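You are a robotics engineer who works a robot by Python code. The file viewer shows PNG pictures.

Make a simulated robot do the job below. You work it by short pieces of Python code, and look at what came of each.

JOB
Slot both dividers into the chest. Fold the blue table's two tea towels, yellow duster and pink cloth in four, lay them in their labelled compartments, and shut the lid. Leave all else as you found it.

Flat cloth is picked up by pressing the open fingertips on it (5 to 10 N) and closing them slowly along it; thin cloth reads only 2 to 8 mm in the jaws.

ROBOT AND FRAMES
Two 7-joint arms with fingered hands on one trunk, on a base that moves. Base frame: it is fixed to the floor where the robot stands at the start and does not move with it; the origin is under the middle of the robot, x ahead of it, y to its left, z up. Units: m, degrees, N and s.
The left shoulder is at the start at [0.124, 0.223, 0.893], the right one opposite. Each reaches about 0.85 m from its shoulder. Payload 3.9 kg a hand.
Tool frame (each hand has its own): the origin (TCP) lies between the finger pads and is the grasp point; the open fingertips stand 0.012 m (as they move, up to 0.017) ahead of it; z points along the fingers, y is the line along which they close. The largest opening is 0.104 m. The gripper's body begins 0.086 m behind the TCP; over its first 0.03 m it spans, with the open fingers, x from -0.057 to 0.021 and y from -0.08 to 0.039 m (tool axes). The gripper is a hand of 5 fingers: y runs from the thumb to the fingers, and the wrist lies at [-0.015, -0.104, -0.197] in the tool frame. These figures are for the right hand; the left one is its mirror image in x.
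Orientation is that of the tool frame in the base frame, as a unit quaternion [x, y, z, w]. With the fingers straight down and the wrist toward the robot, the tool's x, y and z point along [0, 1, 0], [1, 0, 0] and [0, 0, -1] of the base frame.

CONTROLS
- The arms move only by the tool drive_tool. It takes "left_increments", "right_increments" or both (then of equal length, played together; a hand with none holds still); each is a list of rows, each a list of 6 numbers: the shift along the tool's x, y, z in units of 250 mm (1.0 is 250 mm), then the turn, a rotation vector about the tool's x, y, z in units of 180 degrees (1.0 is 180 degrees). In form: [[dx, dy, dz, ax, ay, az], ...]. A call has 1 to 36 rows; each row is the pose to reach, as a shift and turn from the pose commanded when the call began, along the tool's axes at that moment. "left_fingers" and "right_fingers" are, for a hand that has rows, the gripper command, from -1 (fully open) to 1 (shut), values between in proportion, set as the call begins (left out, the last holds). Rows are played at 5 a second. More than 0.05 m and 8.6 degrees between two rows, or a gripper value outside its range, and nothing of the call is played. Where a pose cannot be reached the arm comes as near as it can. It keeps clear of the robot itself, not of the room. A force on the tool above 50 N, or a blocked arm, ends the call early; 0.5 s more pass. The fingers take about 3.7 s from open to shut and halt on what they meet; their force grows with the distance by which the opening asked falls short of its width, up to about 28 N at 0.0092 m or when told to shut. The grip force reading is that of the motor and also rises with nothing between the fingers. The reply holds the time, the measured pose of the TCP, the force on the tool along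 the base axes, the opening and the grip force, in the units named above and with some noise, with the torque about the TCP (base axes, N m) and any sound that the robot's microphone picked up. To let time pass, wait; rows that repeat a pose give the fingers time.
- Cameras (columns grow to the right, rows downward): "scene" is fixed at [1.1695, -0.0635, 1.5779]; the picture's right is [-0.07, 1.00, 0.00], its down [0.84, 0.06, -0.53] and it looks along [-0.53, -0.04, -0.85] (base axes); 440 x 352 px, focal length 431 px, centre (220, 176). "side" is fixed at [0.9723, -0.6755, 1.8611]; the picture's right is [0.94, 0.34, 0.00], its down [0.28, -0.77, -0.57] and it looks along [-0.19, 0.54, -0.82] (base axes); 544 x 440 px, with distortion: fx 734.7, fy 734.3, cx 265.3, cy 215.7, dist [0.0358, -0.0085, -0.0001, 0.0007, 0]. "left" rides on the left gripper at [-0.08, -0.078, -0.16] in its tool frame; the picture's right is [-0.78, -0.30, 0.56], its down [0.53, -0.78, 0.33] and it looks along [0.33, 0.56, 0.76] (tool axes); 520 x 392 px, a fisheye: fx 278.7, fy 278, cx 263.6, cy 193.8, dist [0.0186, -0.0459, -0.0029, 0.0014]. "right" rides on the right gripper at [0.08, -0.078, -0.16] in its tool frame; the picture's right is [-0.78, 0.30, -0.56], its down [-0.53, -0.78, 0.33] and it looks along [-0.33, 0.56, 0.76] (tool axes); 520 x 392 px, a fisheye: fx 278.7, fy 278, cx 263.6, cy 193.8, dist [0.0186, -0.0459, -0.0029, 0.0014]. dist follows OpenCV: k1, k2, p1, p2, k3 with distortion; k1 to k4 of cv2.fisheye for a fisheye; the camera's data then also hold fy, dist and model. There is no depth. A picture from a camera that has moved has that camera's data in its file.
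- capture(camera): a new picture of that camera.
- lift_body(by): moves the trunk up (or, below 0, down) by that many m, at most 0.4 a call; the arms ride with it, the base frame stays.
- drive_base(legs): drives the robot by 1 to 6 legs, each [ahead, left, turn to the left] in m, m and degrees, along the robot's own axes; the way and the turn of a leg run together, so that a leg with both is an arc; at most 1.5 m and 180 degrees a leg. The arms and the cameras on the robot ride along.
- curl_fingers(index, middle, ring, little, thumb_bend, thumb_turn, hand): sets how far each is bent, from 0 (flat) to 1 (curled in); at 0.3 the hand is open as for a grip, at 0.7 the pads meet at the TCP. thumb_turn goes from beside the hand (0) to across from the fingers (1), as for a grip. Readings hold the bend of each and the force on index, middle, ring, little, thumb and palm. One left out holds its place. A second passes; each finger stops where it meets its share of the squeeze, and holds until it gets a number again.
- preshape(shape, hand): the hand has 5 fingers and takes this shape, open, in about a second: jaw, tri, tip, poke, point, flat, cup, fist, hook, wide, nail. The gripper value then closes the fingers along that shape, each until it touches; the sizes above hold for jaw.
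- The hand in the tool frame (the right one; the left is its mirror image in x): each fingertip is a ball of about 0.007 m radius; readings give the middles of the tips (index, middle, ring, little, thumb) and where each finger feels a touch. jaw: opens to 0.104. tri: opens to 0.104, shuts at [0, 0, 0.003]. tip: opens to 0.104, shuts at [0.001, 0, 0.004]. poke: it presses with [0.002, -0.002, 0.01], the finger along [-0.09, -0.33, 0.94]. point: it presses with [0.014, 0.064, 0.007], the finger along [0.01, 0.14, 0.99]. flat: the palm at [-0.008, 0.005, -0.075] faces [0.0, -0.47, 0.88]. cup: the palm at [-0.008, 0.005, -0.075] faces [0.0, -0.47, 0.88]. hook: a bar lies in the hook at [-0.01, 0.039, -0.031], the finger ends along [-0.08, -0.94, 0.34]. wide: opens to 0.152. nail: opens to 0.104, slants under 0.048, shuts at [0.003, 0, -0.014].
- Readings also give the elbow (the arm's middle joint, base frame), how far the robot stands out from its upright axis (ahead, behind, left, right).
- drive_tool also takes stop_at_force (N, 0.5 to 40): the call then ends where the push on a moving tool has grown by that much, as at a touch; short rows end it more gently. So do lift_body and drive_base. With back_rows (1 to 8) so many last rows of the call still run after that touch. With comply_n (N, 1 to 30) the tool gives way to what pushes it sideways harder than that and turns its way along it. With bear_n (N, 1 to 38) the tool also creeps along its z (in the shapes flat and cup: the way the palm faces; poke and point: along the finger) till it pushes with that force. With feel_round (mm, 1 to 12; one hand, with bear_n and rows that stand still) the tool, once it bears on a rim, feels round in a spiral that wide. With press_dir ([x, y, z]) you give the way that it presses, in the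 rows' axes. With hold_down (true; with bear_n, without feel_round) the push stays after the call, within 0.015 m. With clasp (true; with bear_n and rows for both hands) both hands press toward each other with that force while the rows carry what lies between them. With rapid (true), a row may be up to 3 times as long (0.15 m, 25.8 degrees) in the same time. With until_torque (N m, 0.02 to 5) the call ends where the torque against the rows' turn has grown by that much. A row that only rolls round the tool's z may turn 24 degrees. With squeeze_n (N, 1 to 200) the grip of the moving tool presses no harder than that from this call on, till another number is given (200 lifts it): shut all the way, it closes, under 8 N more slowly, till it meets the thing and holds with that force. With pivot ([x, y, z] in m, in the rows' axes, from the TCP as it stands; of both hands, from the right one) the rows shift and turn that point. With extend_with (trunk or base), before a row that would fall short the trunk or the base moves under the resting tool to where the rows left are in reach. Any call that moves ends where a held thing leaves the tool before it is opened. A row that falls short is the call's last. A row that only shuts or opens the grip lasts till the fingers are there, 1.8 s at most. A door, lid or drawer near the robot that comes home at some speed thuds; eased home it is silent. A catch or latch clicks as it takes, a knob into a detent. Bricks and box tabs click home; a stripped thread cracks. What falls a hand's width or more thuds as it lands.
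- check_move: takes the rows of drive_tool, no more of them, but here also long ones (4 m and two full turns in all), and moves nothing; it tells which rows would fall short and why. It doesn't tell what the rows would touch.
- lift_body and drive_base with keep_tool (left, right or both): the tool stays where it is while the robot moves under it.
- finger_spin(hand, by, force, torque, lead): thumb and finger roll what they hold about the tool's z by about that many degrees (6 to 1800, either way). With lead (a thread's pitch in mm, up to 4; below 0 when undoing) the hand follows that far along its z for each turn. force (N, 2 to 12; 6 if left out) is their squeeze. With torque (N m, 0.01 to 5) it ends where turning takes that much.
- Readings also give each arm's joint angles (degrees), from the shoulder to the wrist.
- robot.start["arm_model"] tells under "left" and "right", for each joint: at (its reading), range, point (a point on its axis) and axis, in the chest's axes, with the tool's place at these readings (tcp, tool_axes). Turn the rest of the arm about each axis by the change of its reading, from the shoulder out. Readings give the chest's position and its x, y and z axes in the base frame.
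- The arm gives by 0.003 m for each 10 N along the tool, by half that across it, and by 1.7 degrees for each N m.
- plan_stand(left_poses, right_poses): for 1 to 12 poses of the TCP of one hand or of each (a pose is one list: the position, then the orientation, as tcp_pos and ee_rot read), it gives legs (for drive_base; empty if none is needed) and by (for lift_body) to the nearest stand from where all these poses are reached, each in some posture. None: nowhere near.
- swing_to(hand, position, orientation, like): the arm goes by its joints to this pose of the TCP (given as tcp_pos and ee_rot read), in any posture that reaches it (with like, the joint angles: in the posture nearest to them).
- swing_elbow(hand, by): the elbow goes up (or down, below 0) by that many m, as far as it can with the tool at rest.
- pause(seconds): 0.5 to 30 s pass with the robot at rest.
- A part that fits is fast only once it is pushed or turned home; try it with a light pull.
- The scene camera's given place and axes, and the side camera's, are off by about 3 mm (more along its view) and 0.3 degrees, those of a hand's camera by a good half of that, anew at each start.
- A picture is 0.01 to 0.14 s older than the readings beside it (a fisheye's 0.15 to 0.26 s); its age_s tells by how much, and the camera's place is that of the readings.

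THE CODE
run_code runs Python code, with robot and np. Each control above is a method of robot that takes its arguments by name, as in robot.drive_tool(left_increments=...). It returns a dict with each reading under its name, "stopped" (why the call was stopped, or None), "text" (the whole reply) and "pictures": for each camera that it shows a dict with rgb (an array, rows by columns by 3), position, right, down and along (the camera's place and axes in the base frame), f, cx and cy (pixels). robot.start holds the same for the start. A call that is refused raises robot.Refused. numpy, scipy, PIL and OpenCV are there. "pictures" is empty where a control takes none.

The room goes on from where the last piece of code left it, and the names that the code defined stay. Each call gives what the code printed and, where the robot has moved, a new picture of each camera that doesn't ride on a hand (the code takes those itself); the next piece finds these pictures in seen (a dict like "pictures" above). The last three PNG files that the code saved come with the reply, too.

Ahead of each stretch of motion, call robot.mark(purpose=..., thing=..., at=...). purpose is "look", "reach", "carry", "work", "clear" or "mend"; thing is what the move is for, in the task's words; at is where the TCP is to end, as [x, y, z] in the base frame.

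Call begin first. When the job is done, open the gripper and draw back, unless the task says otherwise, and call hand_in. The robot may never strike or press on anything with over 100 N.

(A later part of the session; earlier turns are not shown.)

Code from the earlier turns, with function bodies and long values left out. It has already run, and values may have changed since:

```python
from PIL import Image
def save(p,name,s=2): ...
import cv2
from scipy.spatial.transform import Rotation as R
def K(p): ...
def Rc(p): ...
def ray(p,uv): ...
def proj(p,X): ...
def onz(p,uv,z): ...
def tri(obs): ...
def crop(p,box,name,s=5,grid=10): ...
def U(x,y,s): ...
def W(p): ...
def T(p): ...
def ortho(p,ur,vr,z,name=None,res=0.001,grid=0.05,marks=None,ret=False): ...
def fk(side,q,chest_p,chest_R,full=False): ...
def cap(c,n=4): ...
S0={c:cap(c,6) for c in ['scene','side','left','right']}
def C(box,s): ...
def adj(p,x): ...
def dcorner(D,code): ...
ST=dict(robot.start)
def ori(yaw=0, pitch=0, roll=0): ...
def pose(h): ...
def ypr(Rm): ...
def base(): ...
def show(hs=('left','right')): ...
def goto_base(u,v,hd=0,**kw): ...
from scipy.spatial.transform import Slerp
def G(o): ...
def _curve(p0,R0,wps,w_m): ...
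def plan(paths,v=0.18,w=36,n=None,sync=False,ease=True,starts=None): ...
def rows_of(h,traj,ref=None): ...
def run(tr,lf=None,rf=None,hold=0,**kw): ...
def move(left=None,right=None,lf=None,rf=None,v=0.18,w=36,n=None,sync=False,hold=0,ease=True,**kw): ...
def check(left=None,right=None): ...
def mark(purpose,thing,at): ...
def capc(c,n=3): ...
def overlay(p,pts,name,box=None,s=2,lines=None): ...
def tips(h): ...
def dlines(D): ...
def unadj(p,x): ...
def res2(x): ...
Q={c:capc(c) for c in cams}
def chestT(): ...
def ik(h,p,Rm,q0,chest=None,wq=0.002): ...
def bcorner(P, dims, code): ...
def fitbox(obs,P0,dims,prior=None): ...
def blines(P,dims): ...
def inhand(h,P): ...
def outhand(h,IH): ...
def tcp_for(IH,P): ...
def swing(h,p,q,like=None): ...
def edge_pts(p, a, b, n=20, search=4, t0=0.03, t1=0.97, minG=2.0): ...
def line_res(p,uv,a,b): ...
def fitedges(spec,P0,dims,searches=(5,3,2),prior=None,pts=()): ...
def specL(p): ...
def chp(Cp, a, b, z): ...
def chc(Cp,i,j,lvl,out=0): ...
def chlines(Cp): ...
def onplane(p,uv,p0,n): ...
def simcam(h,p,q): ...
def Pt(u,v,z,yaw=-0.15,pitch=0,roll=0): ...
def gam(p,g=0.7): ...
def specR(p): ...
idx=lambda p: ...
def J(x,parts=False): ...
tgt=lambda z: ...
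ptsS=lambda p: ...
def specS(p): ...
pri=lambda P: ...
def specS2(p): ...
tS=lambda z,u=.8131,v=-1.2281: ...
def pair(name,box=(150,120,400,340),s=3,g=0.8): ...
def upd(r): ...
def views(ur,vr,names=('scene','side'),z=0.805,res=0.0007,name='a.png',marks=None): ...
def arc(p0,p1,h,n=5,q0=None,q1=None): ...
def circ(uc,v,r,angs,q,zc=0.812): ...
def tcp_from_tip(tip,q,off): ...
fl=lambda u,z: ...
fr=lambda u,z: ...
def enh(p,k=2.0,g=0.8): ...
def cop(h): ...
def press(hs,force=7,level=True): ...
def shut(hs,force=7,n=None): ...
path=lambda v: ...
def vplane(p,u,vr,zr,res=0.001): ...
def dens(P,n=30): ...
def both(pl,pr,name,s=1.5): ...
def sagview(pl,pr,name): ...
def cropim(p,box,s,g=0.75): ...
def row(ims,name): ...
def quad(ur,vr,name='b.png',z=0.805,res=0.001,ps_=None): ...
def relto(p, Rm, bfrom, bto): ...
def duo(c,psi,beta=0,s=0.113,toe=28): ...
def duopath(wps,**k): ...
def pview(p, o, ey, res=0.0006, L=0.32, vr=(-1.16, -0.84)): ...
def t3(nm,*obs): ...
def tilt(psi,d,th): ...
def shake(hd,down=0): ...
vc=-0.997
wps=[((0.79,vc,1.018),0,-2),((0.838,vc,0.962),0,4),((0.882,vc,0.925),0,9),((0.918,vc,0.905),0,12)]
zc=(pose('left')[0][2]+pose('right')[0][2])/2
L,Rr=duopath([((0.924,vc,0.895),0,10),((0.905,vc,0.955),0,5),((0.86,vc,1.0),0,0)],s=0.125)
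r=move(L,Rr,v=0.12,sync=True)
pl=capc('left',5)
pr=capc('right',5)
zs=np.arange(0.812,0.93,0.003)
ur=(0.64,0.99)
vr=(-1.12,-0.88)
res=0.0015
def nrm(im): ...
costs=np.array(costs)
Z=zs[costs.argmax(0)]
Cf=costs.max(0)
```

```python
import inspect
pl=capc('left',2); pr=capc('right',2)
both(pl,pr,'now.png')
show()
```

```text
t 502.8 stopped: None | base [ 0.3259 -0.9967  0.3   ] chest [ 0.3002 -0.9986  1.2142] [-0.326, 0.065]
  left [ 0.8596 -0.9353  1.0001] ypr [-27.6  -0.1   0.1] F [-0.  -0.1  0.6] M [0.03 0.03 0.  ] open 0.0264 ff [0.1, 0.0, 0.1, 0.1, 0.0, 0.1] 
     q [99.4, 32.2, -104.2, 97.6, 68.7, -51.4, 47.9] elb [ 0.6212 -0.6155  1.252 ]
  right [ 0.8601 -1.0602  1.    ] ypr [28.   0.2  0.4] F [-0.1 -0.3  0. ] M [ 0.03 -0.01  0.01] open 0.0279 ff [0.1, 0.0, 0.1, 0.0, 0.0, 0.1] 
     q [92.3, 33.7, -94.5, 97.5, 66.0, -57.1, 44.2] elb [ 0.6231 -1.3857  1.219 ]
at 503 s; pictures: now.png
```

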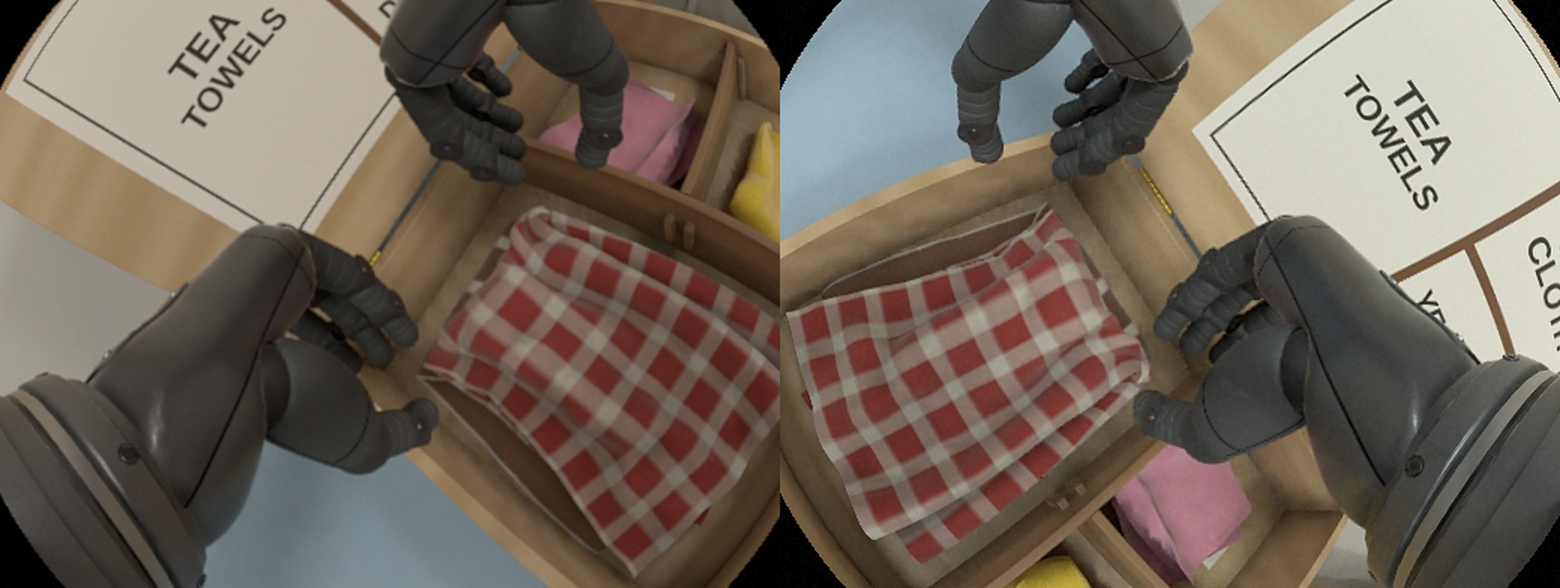

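```python
a=ortho(pl,(0.60,1.03),(-1.15,-0.85),0.84,res=0.0006)
b=ortho(pr,(0.60,1.03),(-1.15,-0.85),0.84,res=0.0006)
Image.fromarray(np.hstack([a,b])).save('o.png')
Image.fromarray(np.asarray(gam(pr,.8)['rgb']).astype(np.uint8)).crop((0,100,280,392)).resize((1120,1168),Image.LANCZOS).save('r.png')
Image.fromarray(np.asarray(gam(pl,.8)['rgb']).astype(np.uint8)).crop((240,100,520,392)).resize((1120,1168),Image.LANCZOS).save('l.png')
```

```text
at 503 s; pictures: o.png, r.png, l.png
```

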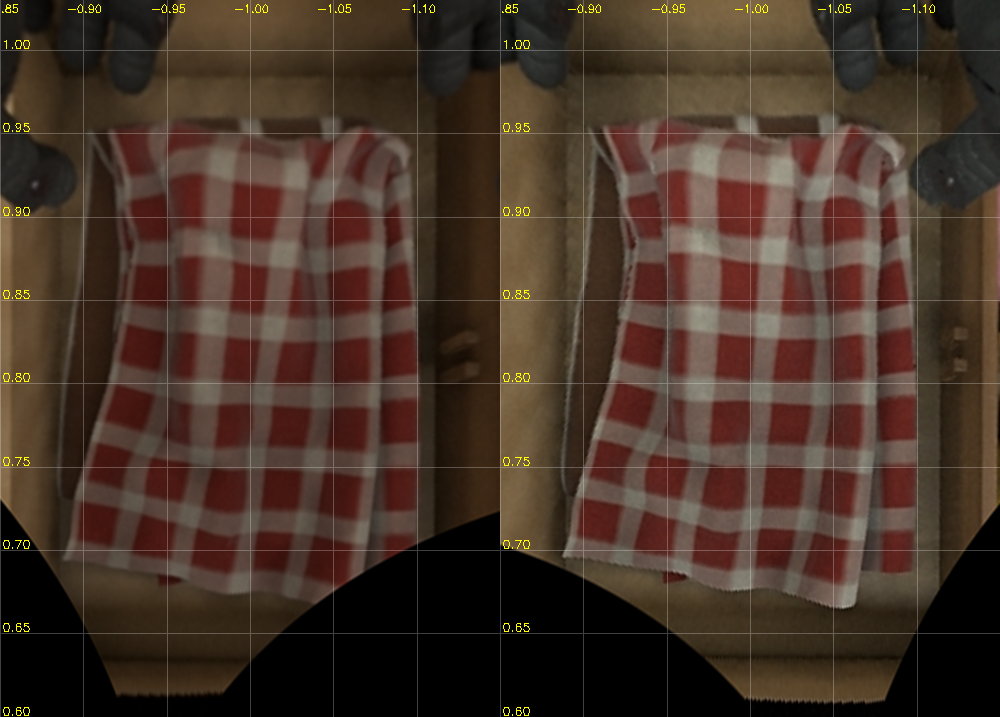

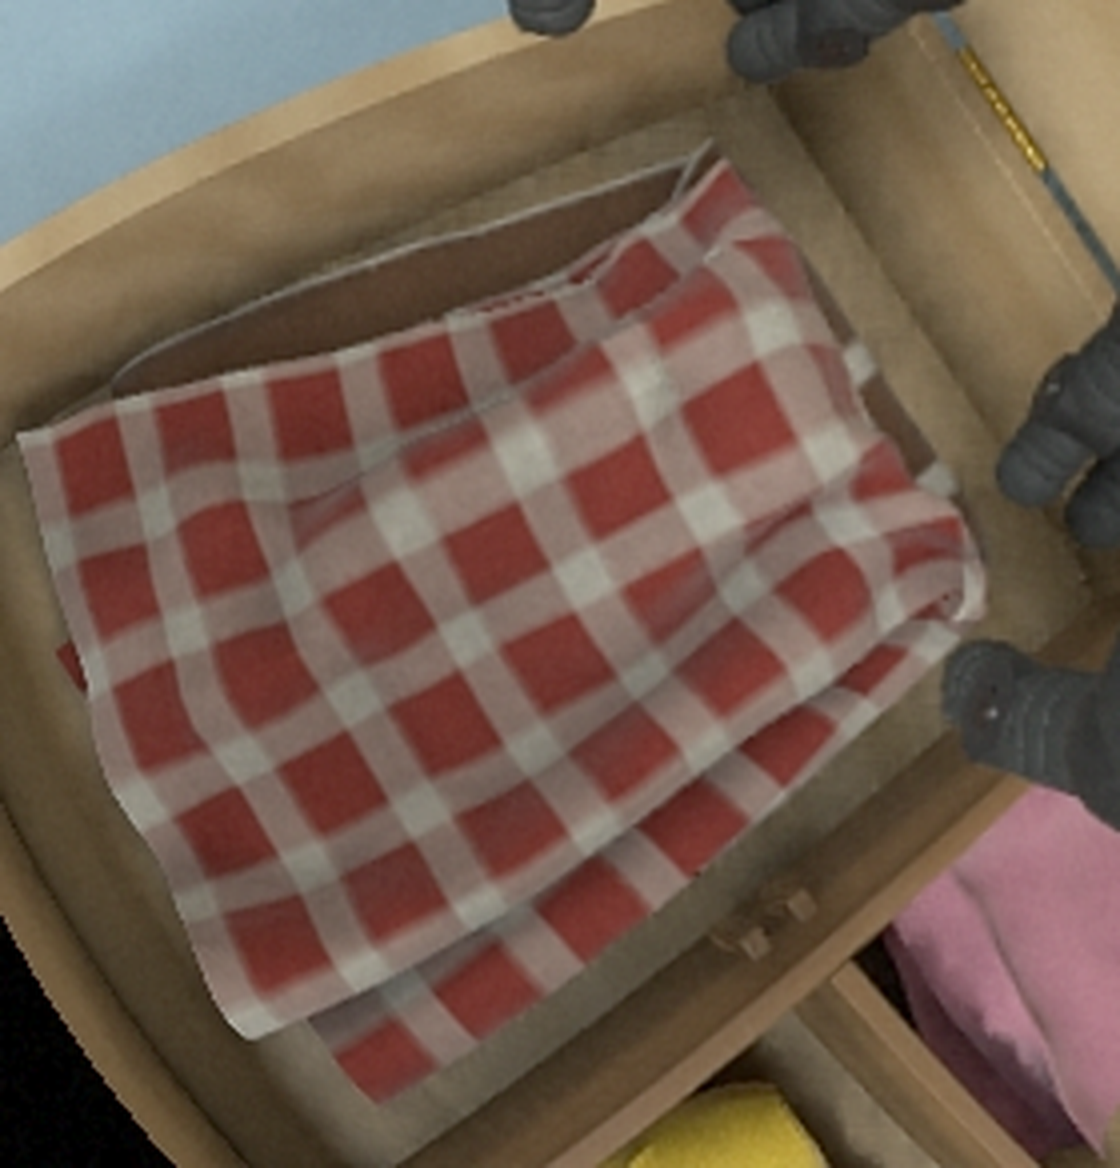

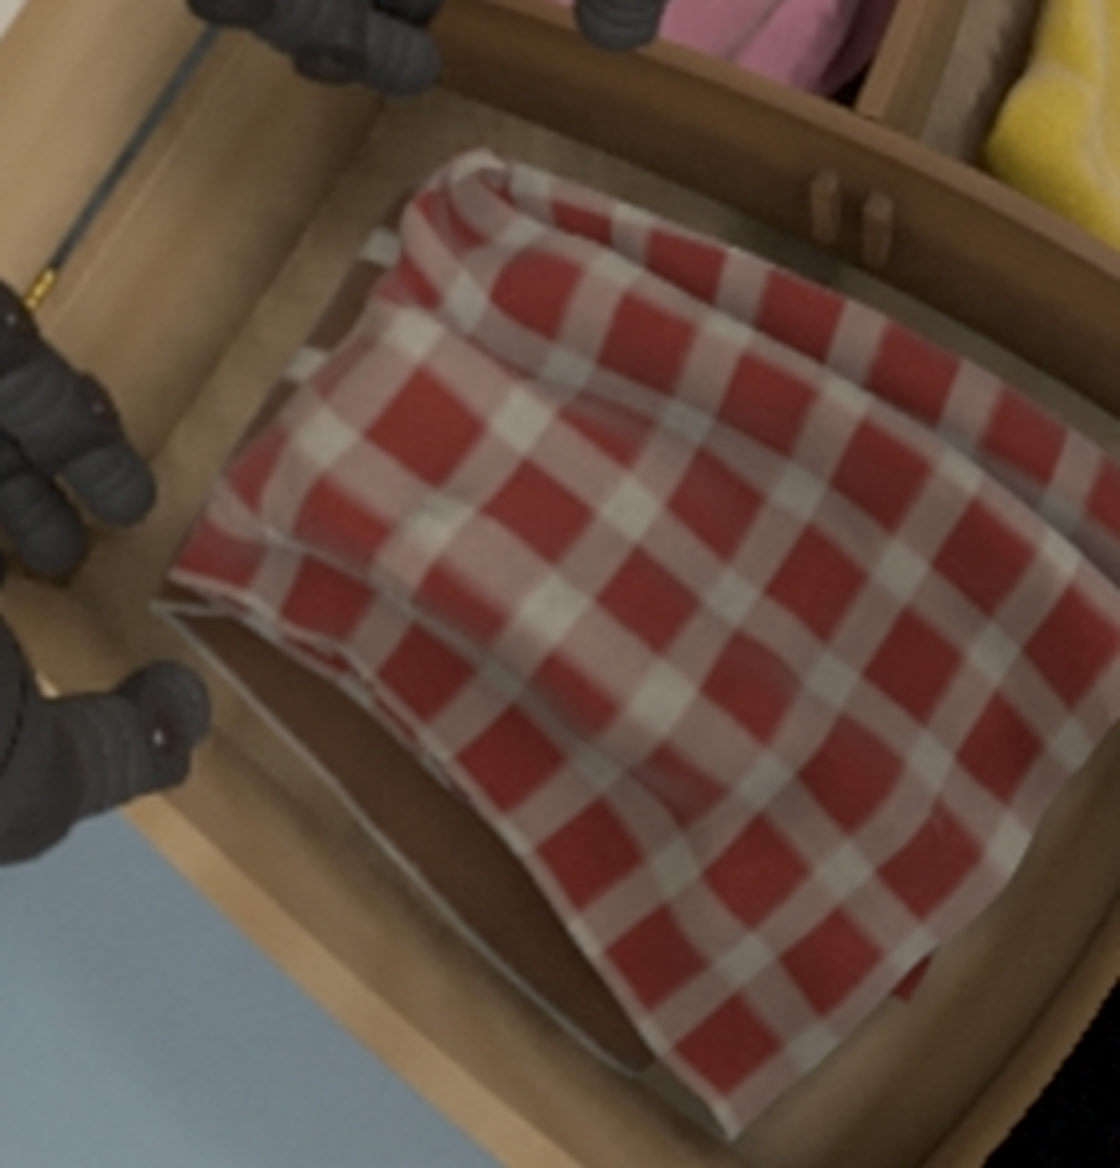

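```python
pics={}
def scan(n,o,d=0):
    if isinstance(o,dict) and 'rgb' in o and 'position' in o: pics[n]=o
    elif d<2 and isinstance(o,dict):
        for k,x in list(o.items()): scan(n+'[%r]'%(k,),x,d+1)
    elif d<2 and isinstance(o,(list,tuple)) and len(o)<50:
        for k,x in enumerate(o): scan(n+'[%d]'%k,x,d+1)
for n,o in list(globals().items()):
    if n not in('pics',) and not n.startswith('_'): scan(n,o)
X=W(np.array([1.09,-1.10,1.30]))
for n,p in pics.items():
    try:
        d=X-np.array(p['position']); 
        if d@np.array(p['along'])<=0: continue
        uv=proj(p,X[None])[0]; H,Wd=np.asarray(p['rgb']).shape[:2]
        if 0<uv[0]<Wd and 0<uv[1]<H: print(n,uv.round(),T(np.array(p['position'])).round(2))
    except Exception as e: print(n,e)
print(len(pics))
```

```text
S0['right'] [487.  58.] [ 0.31 -0.25  1.19]
st['pictures']['right'] [487.  58.] [ 0.31 -0.25  1.19]
ST['pictures']['right'] [487.  58.] [ 0.31 -0.25  1.19]
Q['left'] [59. 46.] [0.69 0.11 1.23]
Q2['left'] [59. 46.] [0.69 0.11 1.23]
Rr0 [486.  58.] [ 0.31 -0.25  1.19]
Q3['left'] [58. 46.] [0.69 0.11 1.23]
Y2['right'] [513. 134.] [ 0.52 -0.57  0.95]
186
at 503 s; pictures: none, as the robot has not moved
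```

```python
row([cropim(S0['right'],(400,20,520,170),6),cropim(Q['left'],(10,10,130,160),6)],'a.png')
cand=[]
X=W(np.array([1.075,-0.90,1.22]))
for n,p in pics.items():
    d=X-np.array(p['position'])
    if d@np.array(p['along'])<=0: continue
    uv=proj(p,X[None])[0]; H,Wd=np.asarray(p['rgb']).shape[:2]
    if 0<uv[0]<Wd and 0<uv[1]<H: print(n,uv.round(),T(np.array(p['position'])).round(2))
print(robot.start['text'][:1500])
```

```text
S0['right'] [452.  33.] [ 0.31 -0.25  1.19]
st['pictures']['right'] [452.  33.] [ 0.31 -0.25  1.19]
ST['pictures']['right'] [452.  33.] [ 0.31 -0.25  1.19]
Q['left'] [65. 67.] [0.69 0.11 1.23]
Q2['left'] [65. 67.] [0.69 0.11 1.23]
Rr0 [451.  33.] [ 0.31 -0.25  1.19]
Q3['left'] [64. 67.] [0.69 0.11 1.23]
Q3['right'] [518. 203.] [ 0.64 -0.38  1.23]
lc [27. 86.] [ 0.73 -1.15  1.18]
Y2['right'] [469.  97.] [ 0.52 -0.57  0.95]
Y4['right'] [514.  90.] [ 0.64 -0.56  1.15]
obs[0][0] [431. 383.] [ 0.53 -0.61  1.29]
clock: 0.0
left_tcp_pos: [0.5809, 0.1425, 1.0308]
left_ee_rot: [0.708, 0.706, -0.001, -0.001]
left_contact_force: [0.0, 0.0, 0.0]
left_moment: [0.0, 0.0, 0.0]
left_opening: 0.1038
left_finger_force: 0.0
left_shape: jaw
left_bend: [0.3, 0.3, 0.3, 0.3, 0.3, 0.97]
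left_finger forces: [0.0, 0.1, 0.0, 0.1, 0.0, 0.0]
left_fingertips: [[-0.0067, 0.0585, 0.0031], [0.0109, 0.0589, 0.0038], [0.028, 0.0593, 0.0006], [0.0428, 0.0565, -0.0193], [0.0005, -0.0589, 0.0021]]
left_joint angles: [153.1, 32.9, -82.9, 85.5, 91.3, -98.4, 52.8]
left_elbow: [0.343, 0.384, 1.076]
right_tcp_pos: [0.4502, -0.2274, 1.0312]
right_ee_rot: [0.707, 0.707, 0.0, -0.001]
right_contact_force: [0.0, 0.0, 0.0]
right_moment: [0.0, 0.0, 0.0]
right_opening: 0.1038
right_finger_force: 0.2
right_shape: jaw
right_bend: [0.3, 0.3, 0.3, 0.3, 0.3, 0.97]
right_finger forces: [0.0, 0.1, 0.1, 0.0, 0.0, 0.1]
right_fingertips: [[0.0055, 0.0577, 0.0034], [-0.0114, 0.0588, 0.0041], [-0.0274, 0.0589, -0.0001], [-0.0426, 0.0568, -0.0186], [-0.0002, -0.0588, 0.0017]]
right_joint angles: [161.0, 53.2, -77.4, 108.2, -77.2, 107.6, -122.4]
right_elbow: [0.264, -0.474, 1.052]
trunk travel left (down, up): [-0.048, 0.344]
robot x, y, heading: [-0.0023, 0.0012, 0.0]
stands out: [0.66, 0.46, 0.46, 0.55]
chest position: [0.0899, -0.0004, 0.9083]
chest axes: [[0.9139, 0.0003, -0.406], [-0.0001, 1.0, 0.0005], [0.406, -0.0004, 0.9139]]
at 503 s; pictures: a.png
```

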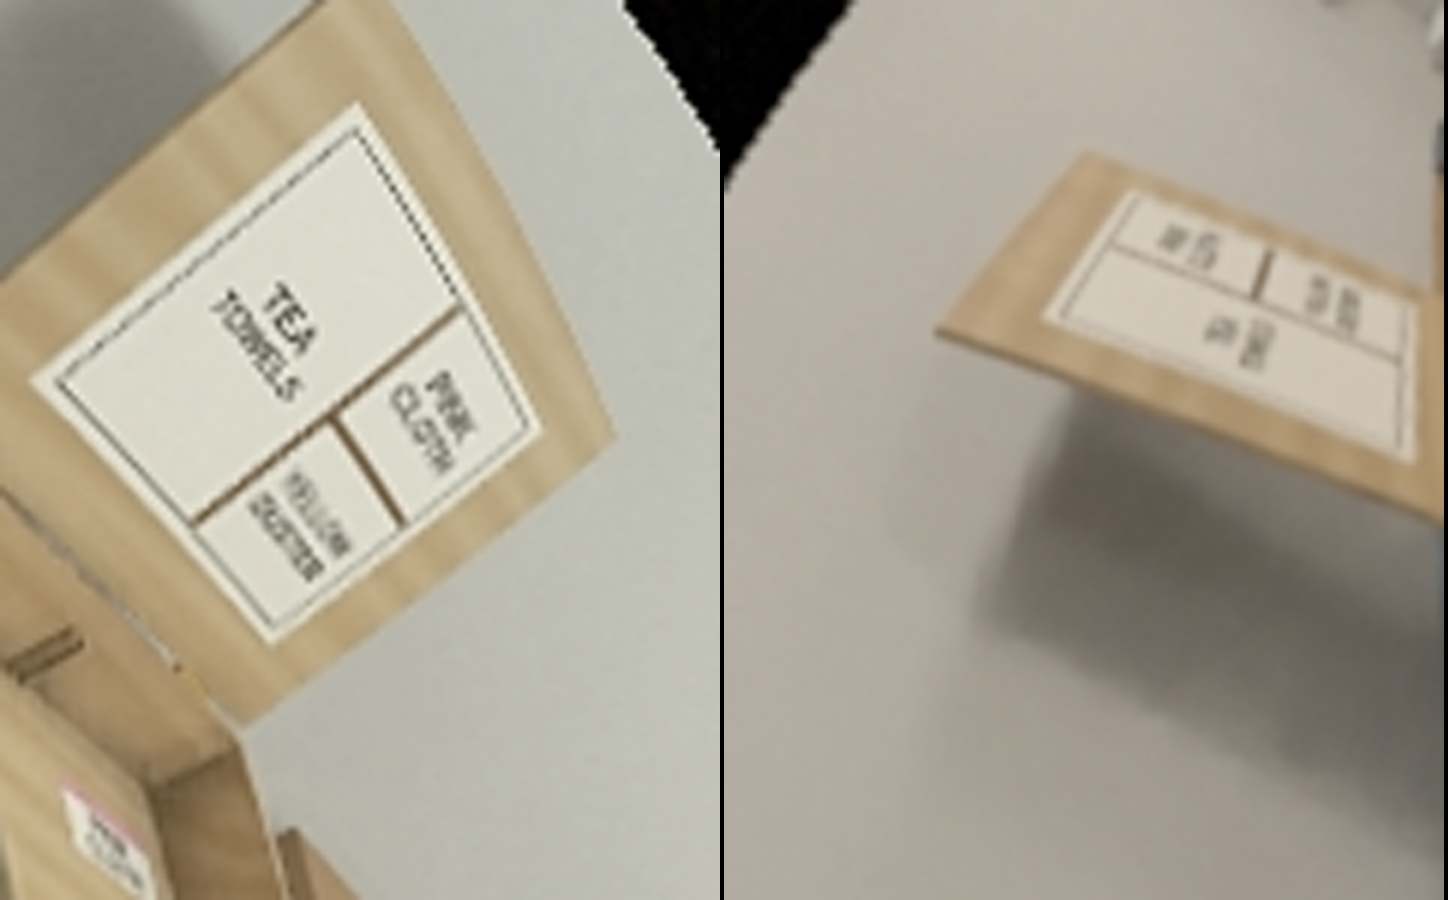

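```python
HU,HZ=1.016,0.900
def lidpose(phi,r=0.34,vv=-0.887,a=0,b=0,off=0.005):
    f=np.radians(phi); er=np.array([-np.cos(f),0,np.sin(f)]); en=np.array([np.sin(f),0,np.cos(f)]); ev=np.array([0,1.,0])
    a=np.radians(a); b=np.radians(b)
    h=-ev*np.cos(a)+er*np.sin(a)
    z=h*np.cos(b)+en*np.sin(b); y=en*np.cos(b)-h*np.sin(b); x=np.cross(y,z)
    return np.array([HU,vv,HZ])+r*er+off*en, np.stack([x,y,z],1)
def ab(phi):
    t=(100.5-phi)/100.5
    return -25*t, 18-38*t
q=np.array(ST['left_joint angles'])
p0,R0=pose('left')
pg,Rg=lidpose(100.5,a=0,b=18)
sl=Slerp([0,1],R.from_matrix([R0,Rg]))
wl=[(np.array([0.88,-0.85,1.08]),sl(0.35).as_matrix()),(np.array([0.95,-0.80,1.18]),sl(0.75).as_matrix()),(np.array([1.03,-0.795,1.225]),Rg)]
arcw=[lidpose(f,a=ab(f)[0],b=ab(f)[1]) for f in np.linspace(100.5,2,11)]
for p,Rm in wl+[(pg+[0,0.06,0],Rg)]+arcw:
    q,e=ik('left',p,Rm,q); print(p.round(3),q.round(0),round(e,4),'wrist',(p+Rm@[0.015,-0.104,-0.197]).round(3))
r=check(left=wl+[(pg+[0,0.06,0],Rg)]+arcw)
```

```text
[ 0.88 -0.85  1.08] [ 95.  53. -93.  96.  92. -40.  42.] 0.0 wrist [ 0.784 -0.717  1.232]
[ 0.95 -0.8   1.18] [ 87.  55. -78.  81. 115. -32.  46.] 0.0 wrist [ 0.819 -0.633  1.248]
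[ 1.03  -0.795  1.225] [ 85.  45. -74.  66. 123. -24.  54.] 0.0 wrist [ 0.87  -0.64   1.239]
[ 1.083 -0.827  1.233] [ 87.  30. -70.  46. 126. -29.  46.] 0.0 wrist [ 0.923 -0.672  1.248]
[ 1.083 -0.887  1.233] [ 89.  27. -77.  50. 122. -22.  55.] 0.0 wrist [ 0.923 -0.732  1.248]
[ 1.025 -0.887  1.24 ] [ 84.  38. -74.  69. 120. -14.  50.] 0.0 wrist [ 0.875 -0.721  1.234]
[ 0.967 -0.887  1.236] [ 75.  44. -65.  83. 119. -11.  40.] 0.0 wrist [ 0.83  -0.712  1.214]
[ 0.91  -0.887  1.223] [ 62.  48. -52.  95. 119. -12.  25.] 0.0 wrist [ 0.787 -0.703  1.19 ]
[ 0.856 -0.887  1.2  ] [ 46.  48. -37. 104. 121. -16.   8.] 0.0 wrist [ 0.747 -0.696  1.16 ]
[ 0.807 -0.887  1.168] [ 30.  45. -24. 110. 124. -22.  -9.] 0.0 wrist [ 0.711 -0.69   1.126]
[ 0.764 -0.887  1.129] [ 16.  41. -14. 115. 125. -29. -26.] 0.0 wrist [ 0.678 -0.686  1.087]
[ 0.729 -0.887  1.082] [  5.  35.  -7. 116. 126. -38. -44.] 0.0 wrist [ 0.649 -0.682  1.043]
[ 0.702 -0.887  1.03 ] [ -3.  29.  -3. 115. 127. -46. -61.] 0.0 wrist [ 0.626 -0.68   0.995]
[ 0.684 -0.887  0.975] [ -8.  24.  -1. 110. 128. -55. -79.] 0.0 wrist [ 0.608 -0.68   0.942]
[ 0.676 -0.887  0.917] [-10.  19.   1. 102. 127. -63. -97.] 0.0 wrist [ 0.598 -0.68   0.886]
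every row is in reach
left fingertips at the last pose, as now bent (base frame): [[0.908, -0.662, 0.934], [0.921, -0.65, 0.934], [0.932, -0.637, 0.936], [0.935, -0.619, 0.941], [0.902, -0.647, 0.896]]
at 503 s; pictures: scene, side
```

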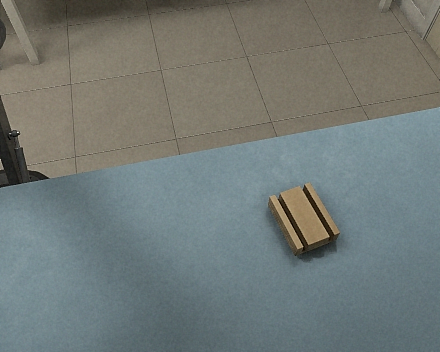

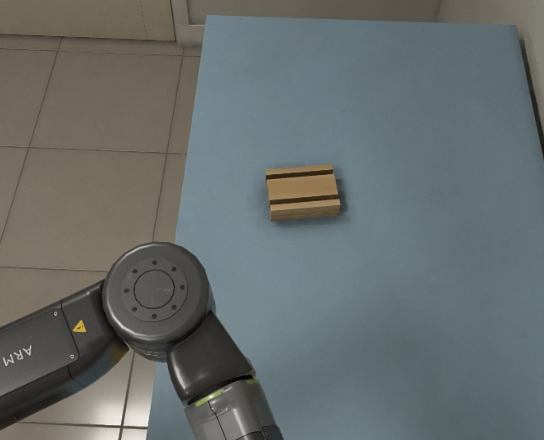

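```python
wr=[(np.array([0.815,-1.05,0.99]),ori(23,3)),(np.array([0.745,-0.97,0.945]),ori(8,9)),(np.array([0.705,-0.915,0.872]),ori(0,14))]
r=check(left=wl,right=wr)
if 'every row' in r['text']:
    mark('reach','red tea towel',wr[-1][0])
    move(left=wl,right=wr,lf=G(0.06),rf=G(0.004),sync=True)
    show()
    pl=capc('left',2); pr=capc('right',2); both(pl,pr,'now.png')
    print(tips('right').round(3)); print(tips('left').round(3))
```

```text
every row is in reach
left fingertips at the last pose, as now bent (base frame): [[1.237, -0.453, 1.228], [1.234, -0.454, 1.211], [1.23, -0.451, 1.195], [1.222, -0.44, 1.181], [1.202, -0.475, 1.229]]
right fingertips at the last pose, as now bent (base frame): [[0.958, -0.658, 0.862], [0.963, -0.674, 0.862], [0.969, -0.69, 0.866], [0.978, -0.703, 0.877], [0.922, -0.675, 0.873]]
t 507.0 stopped: None | base [ 0.3259 -0.9967  0.3   ] chest [ 0.3005 -0.9966  1.2116] [-0.326, 0.065]
  left [ 1.03   -0.7965  1.2259] ypr [ 18.    9.8 -86.8] F [0.  0.  0.2] M [ 0.09 -0.02  0.07] open 0.0594 ff [0.0, 0.0, 0.0, 0.1, 0.0, 0.0] 
     q [87.2, 45.2, -77.1, 66.8, 125.9, -22.5, 53.4] elb [ 0.5808 -0.5561  1.2   ]
  right [ 0.7051 -0.9157  0.8709] ypr [ 0.1 13.6 -0.1] F [0.5 0.  0.5] M [-0.03  0.11  0.01] open 0.0039 ff [0.1, 0.0, 0.0, 0.0, 0.1, 0.1] 
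     q [81.0, 4.9, -102.1, 98.8, 54.4, -82.3, 100.1] elb [ 0.6615 -1.2291  1.151 ]
[[ 0.713 -0.91   0.866]
 [ 0.713 -0.927  0.864]
 [ 0.715 -0.944  0.868]
 [ 0.719 -0.959  0.879]
 [ 0.694 -0.916  0.871]]
[[ 1.067 -0.789  1.226]
 [ 1.064 -0.789  1.208]
 [ 1.06  -0.786  1.192]
 [ 1.055 -0.774  1.178]
 [ 0.995 -0.811  1.232]]
at 507 s; pictures: scene, side, now.png
```

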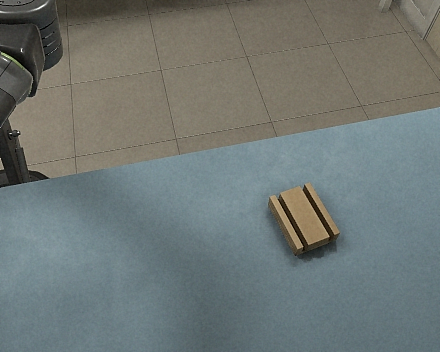

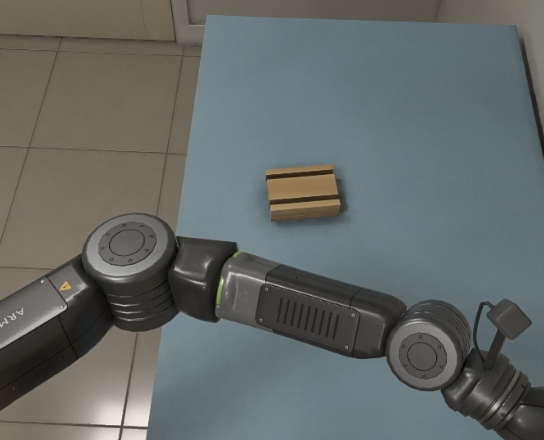

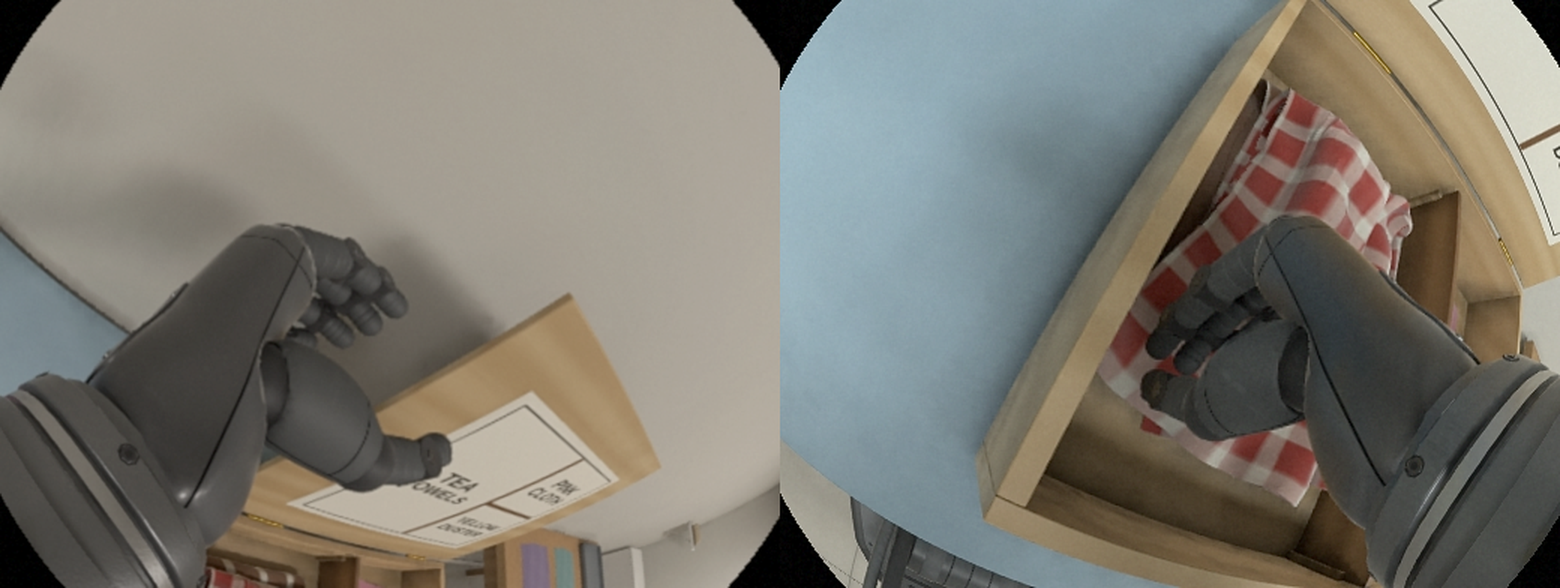

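```python
mark('work','red tea towel',[0.700,-0.945,0.835])
move(right=[(np.array([0.703,-0.913,0.838]),ori(0,14,-3))],v=0.08)
show(['right'])
r=upd(robot.drive_tool(right_increments=[[0]*6]*3,bear_n=3))
show(['right']); print(tips('right').round(3))
p,Rm=pose('right')
if not r['stopped'] and p[2]>0.82:
    move(right=[(p+[-0.006,-0.033,0.0],ori(0,14,-13))],n=9,bear_n=3)
    show(['right']); print(tips('right').round(3))
    pr=capc('right',2); row([cropim(pr,(100,0,520,392),2.5)],'r.png')
```

```text
t 508.4 stopped: None | base [ 0.3259 -0.9967  0.3   ] chest [ 0.3005 -0.9965  1.2116] [-0.326, 0.065]
  right [ 0.7033 -0.913   0.8378] ypr [-0.2 14.2 -2.8] F [0.5 0.  0.5] M [-0.03  0.1   0.  ] open 0.0039 ff [0.0, 0.0, 0.1, 0.0, 0.1, 0.1] 
     q [77.9, 2.1, -104.5, 94.1, 52.7, -81.8, 98.9] elb [ 0.657  -1.2131  1.133 ]
t 509.6 stopped: None | base [ 0.3259 -0.9967  0.3   ] chest [ 0.3005 -0.9965  1.2116] [-0.326, 0.065]
  right [ 0.7022 -0.9132  0.835 ] ypr [-0.2 14.2 -2.8] F [ 0.6 -0.1  0.6] M [-0.01  0.11  0.01] open 0.0039 ff [0.0, 0.1, 0.1, 0.0, 0.1, 0.0] 
     q [77.6, 2.1, -104.7, 94.1, 52.3, -81.7, 99.1] elb [ 0.657  -1.2131  1.131 ]
[[ 0.71  -0.908  0.83 ]
 [ 0.71  -0.924  0.829]
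 [ 0.712 -0.942  0.834]
 [ 0.716 -0.956  0.845]
 [ 0.692 -0.913  0.835]]
t 511.8 stopped: None | base [ 0.3259 -0.9967  0.3   ] chest [ 0.3003 -0.9963  1.2116] [-0.326, 0.065]
  right [ 0.6955 -0.946   0.8306] ypr [  0.2  14.  -13.4] F [0.1 0.5 2.3] M [-0.02 -0.02  0.  ] open 0.0036 ff [0.0, 0.0, 0.1, 0.1, 0.1, 0.0] 
     q [79.0, 0.8, -107.7, 94.3, 54.3, -88.1, 95.2] elb [ 0.6581 -1.2061  1.137 ]
[[ 0.703 -0.941  0.824]
 [ 0.704 -0.958  0.827]
 [ 0.707 -0.974  0.834]
 [ 0.712 -0.985  0.848]
 [ 0.685 -0.946  0.831]]
at 512 s; pictures: scene, side, r.png
```

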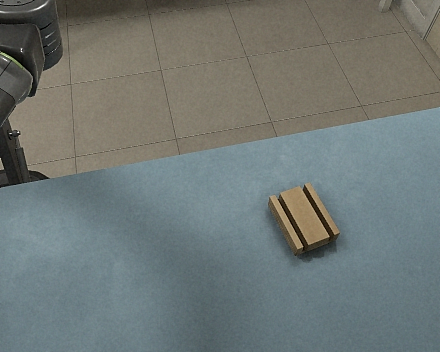

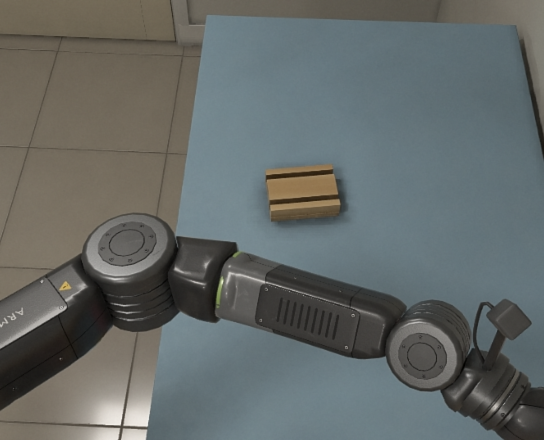

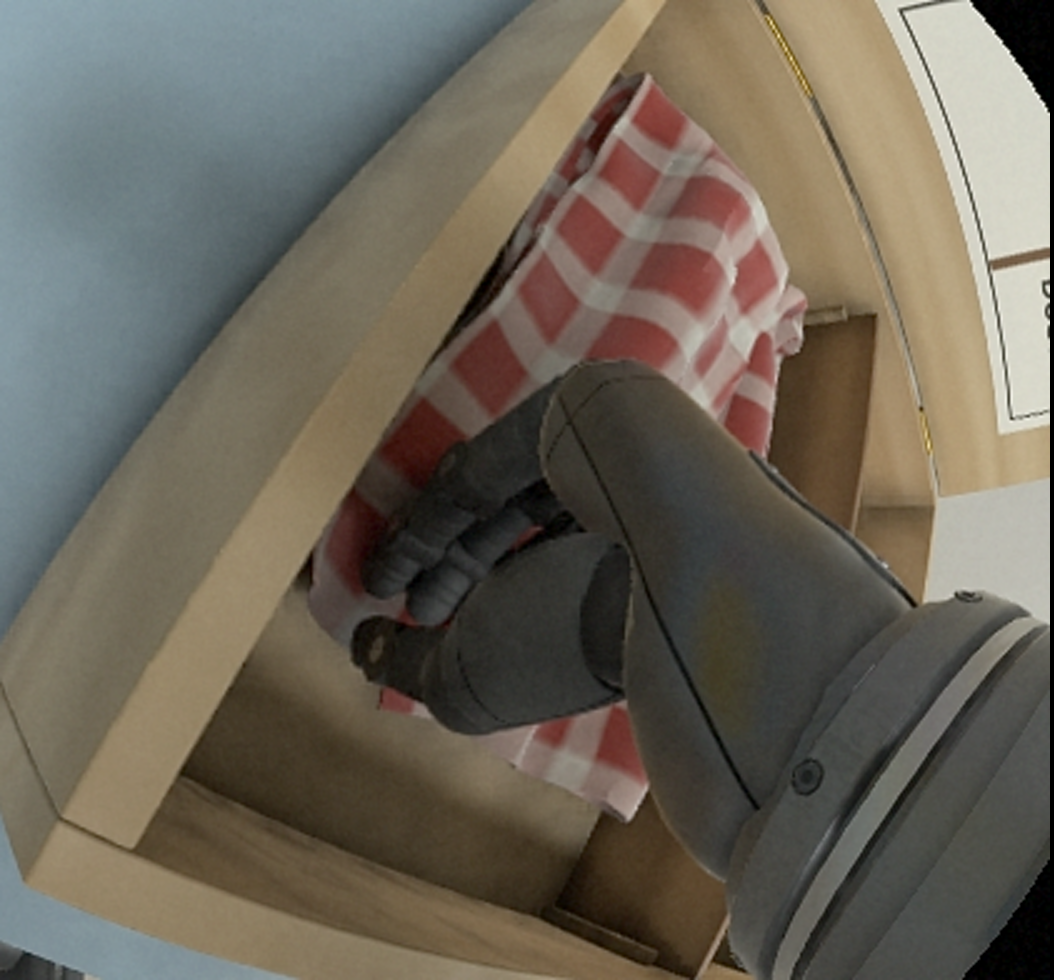

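```python
a=ortho(pr,(0.62,0.85),(-1.15,-0.85),0.825,res=0.0005)
Image.fromarray(a).save('o.png')
crop(gam(pr,.7),(200,190,340,330),'c.png',s=7)
```

```text
at 512 s; pictures: o.png, c.png
```

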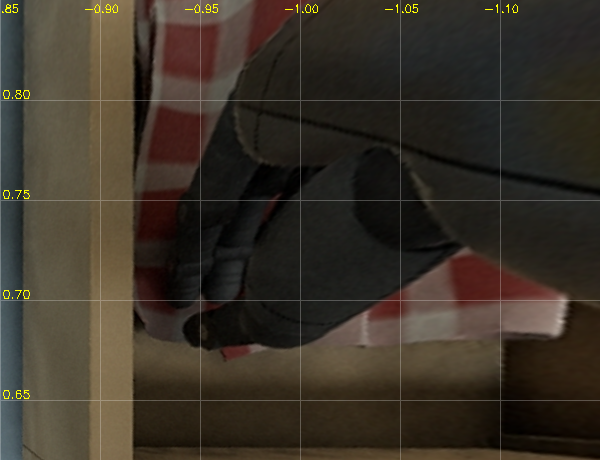

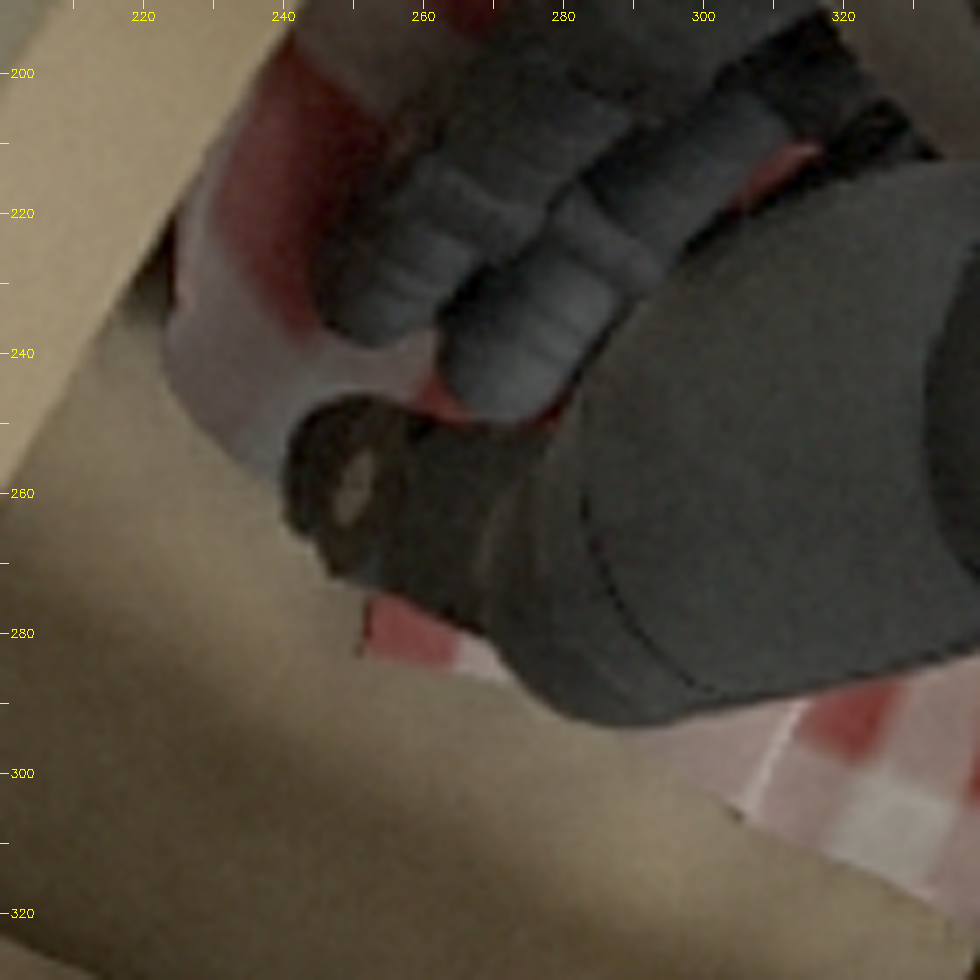

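```python
p,Rm=pose('right')
w=[(p+[0.002,0,0.04],Rm),(np.array([0.705,-0.99,0.95]),ori(3,7,-6)),(np.array([0.71,-1.09,1.00]),ori(12,0,0))]
mark('clear','red tea towel',w[-1][0])
move(right=w,rf=G(0.03))
show()
pr=capc('right',2); pl=capc('left',2)
Image.fromarray(np.hstack([ortho(gam(pr,.8),(0.60,1.03),(-1.35,-0.85),0.835,res=0.0007)])).save('o.png')
row([cropim(pr,(0,0,520,392),2.2)],'r.png')
```

```text
t 514.4 stopped: None | base [ 0.3259 -0.9967  0.3   ] chest [ 0.3001 -0.998   1.2112] [-0.326, 0.065]
  left [ 1.0297 -0.7978  1.2261] ypr [ 17.9   9.8 -86.8] F [ 0.3 -0.4  0.2] M [ 0.09 -0.02  0.09] open 0.0594 ff [0.0, 0.0, 0.0, 0.0, 0.1, 0.0] 
     q [87.2, 45.2, -77.0, 66.8, 126.0, -22.6, 53.4] elb [ 0.5808 -0.5561  1.2   ]
  right [ 0.7091 -1.0912  0.9993] ypr [11.9 -0.   0.2] F [-0.3 -0.2  0.1] M [ 0.   -0.03  0.  ] open 0.0297 ff [0.1, 0.1, 0.0, 0.1, 0.0, 0.0] 
     q [94.8, 43.1, -97.2, 133.7, 51.9, -78.9, 84.3] elb [ 0.5918 -1.4295  1.226 ]
at 514 s; pictures: scene, side, o.png, r.png
```

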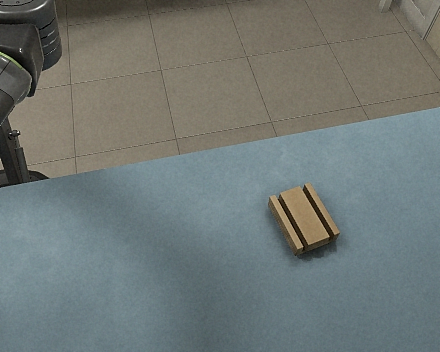

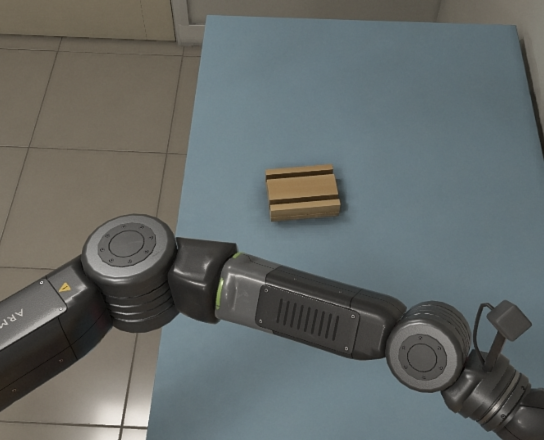

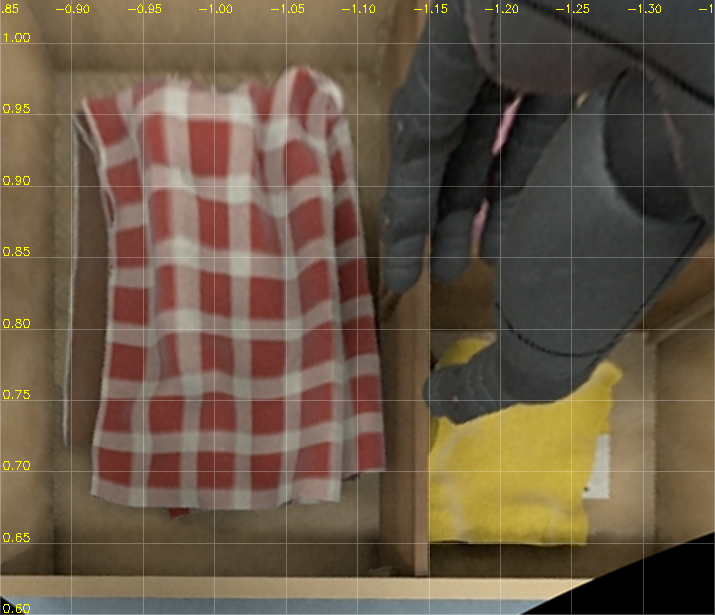

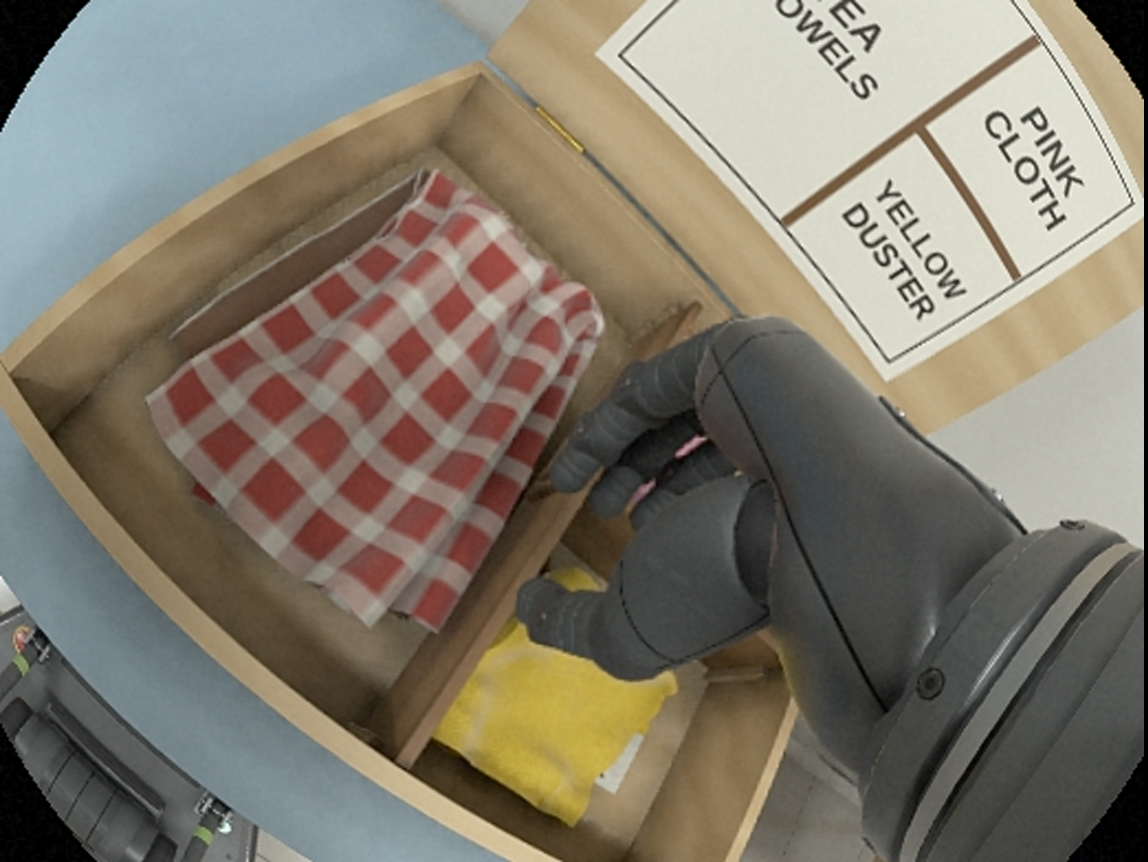

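```python
crop(gam(pl,.7),(230,180,400,300),'c.png',s=6)
crop(gam(pr,.7),(190,0,300,90),'d.png',s=8)
crop(gam(pl,.7),(120,280,460,392),'e.png',s=4)
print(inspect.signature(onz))
```

```text
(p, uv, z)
at 514 s; pictures: c.png, d.png, e.png
```

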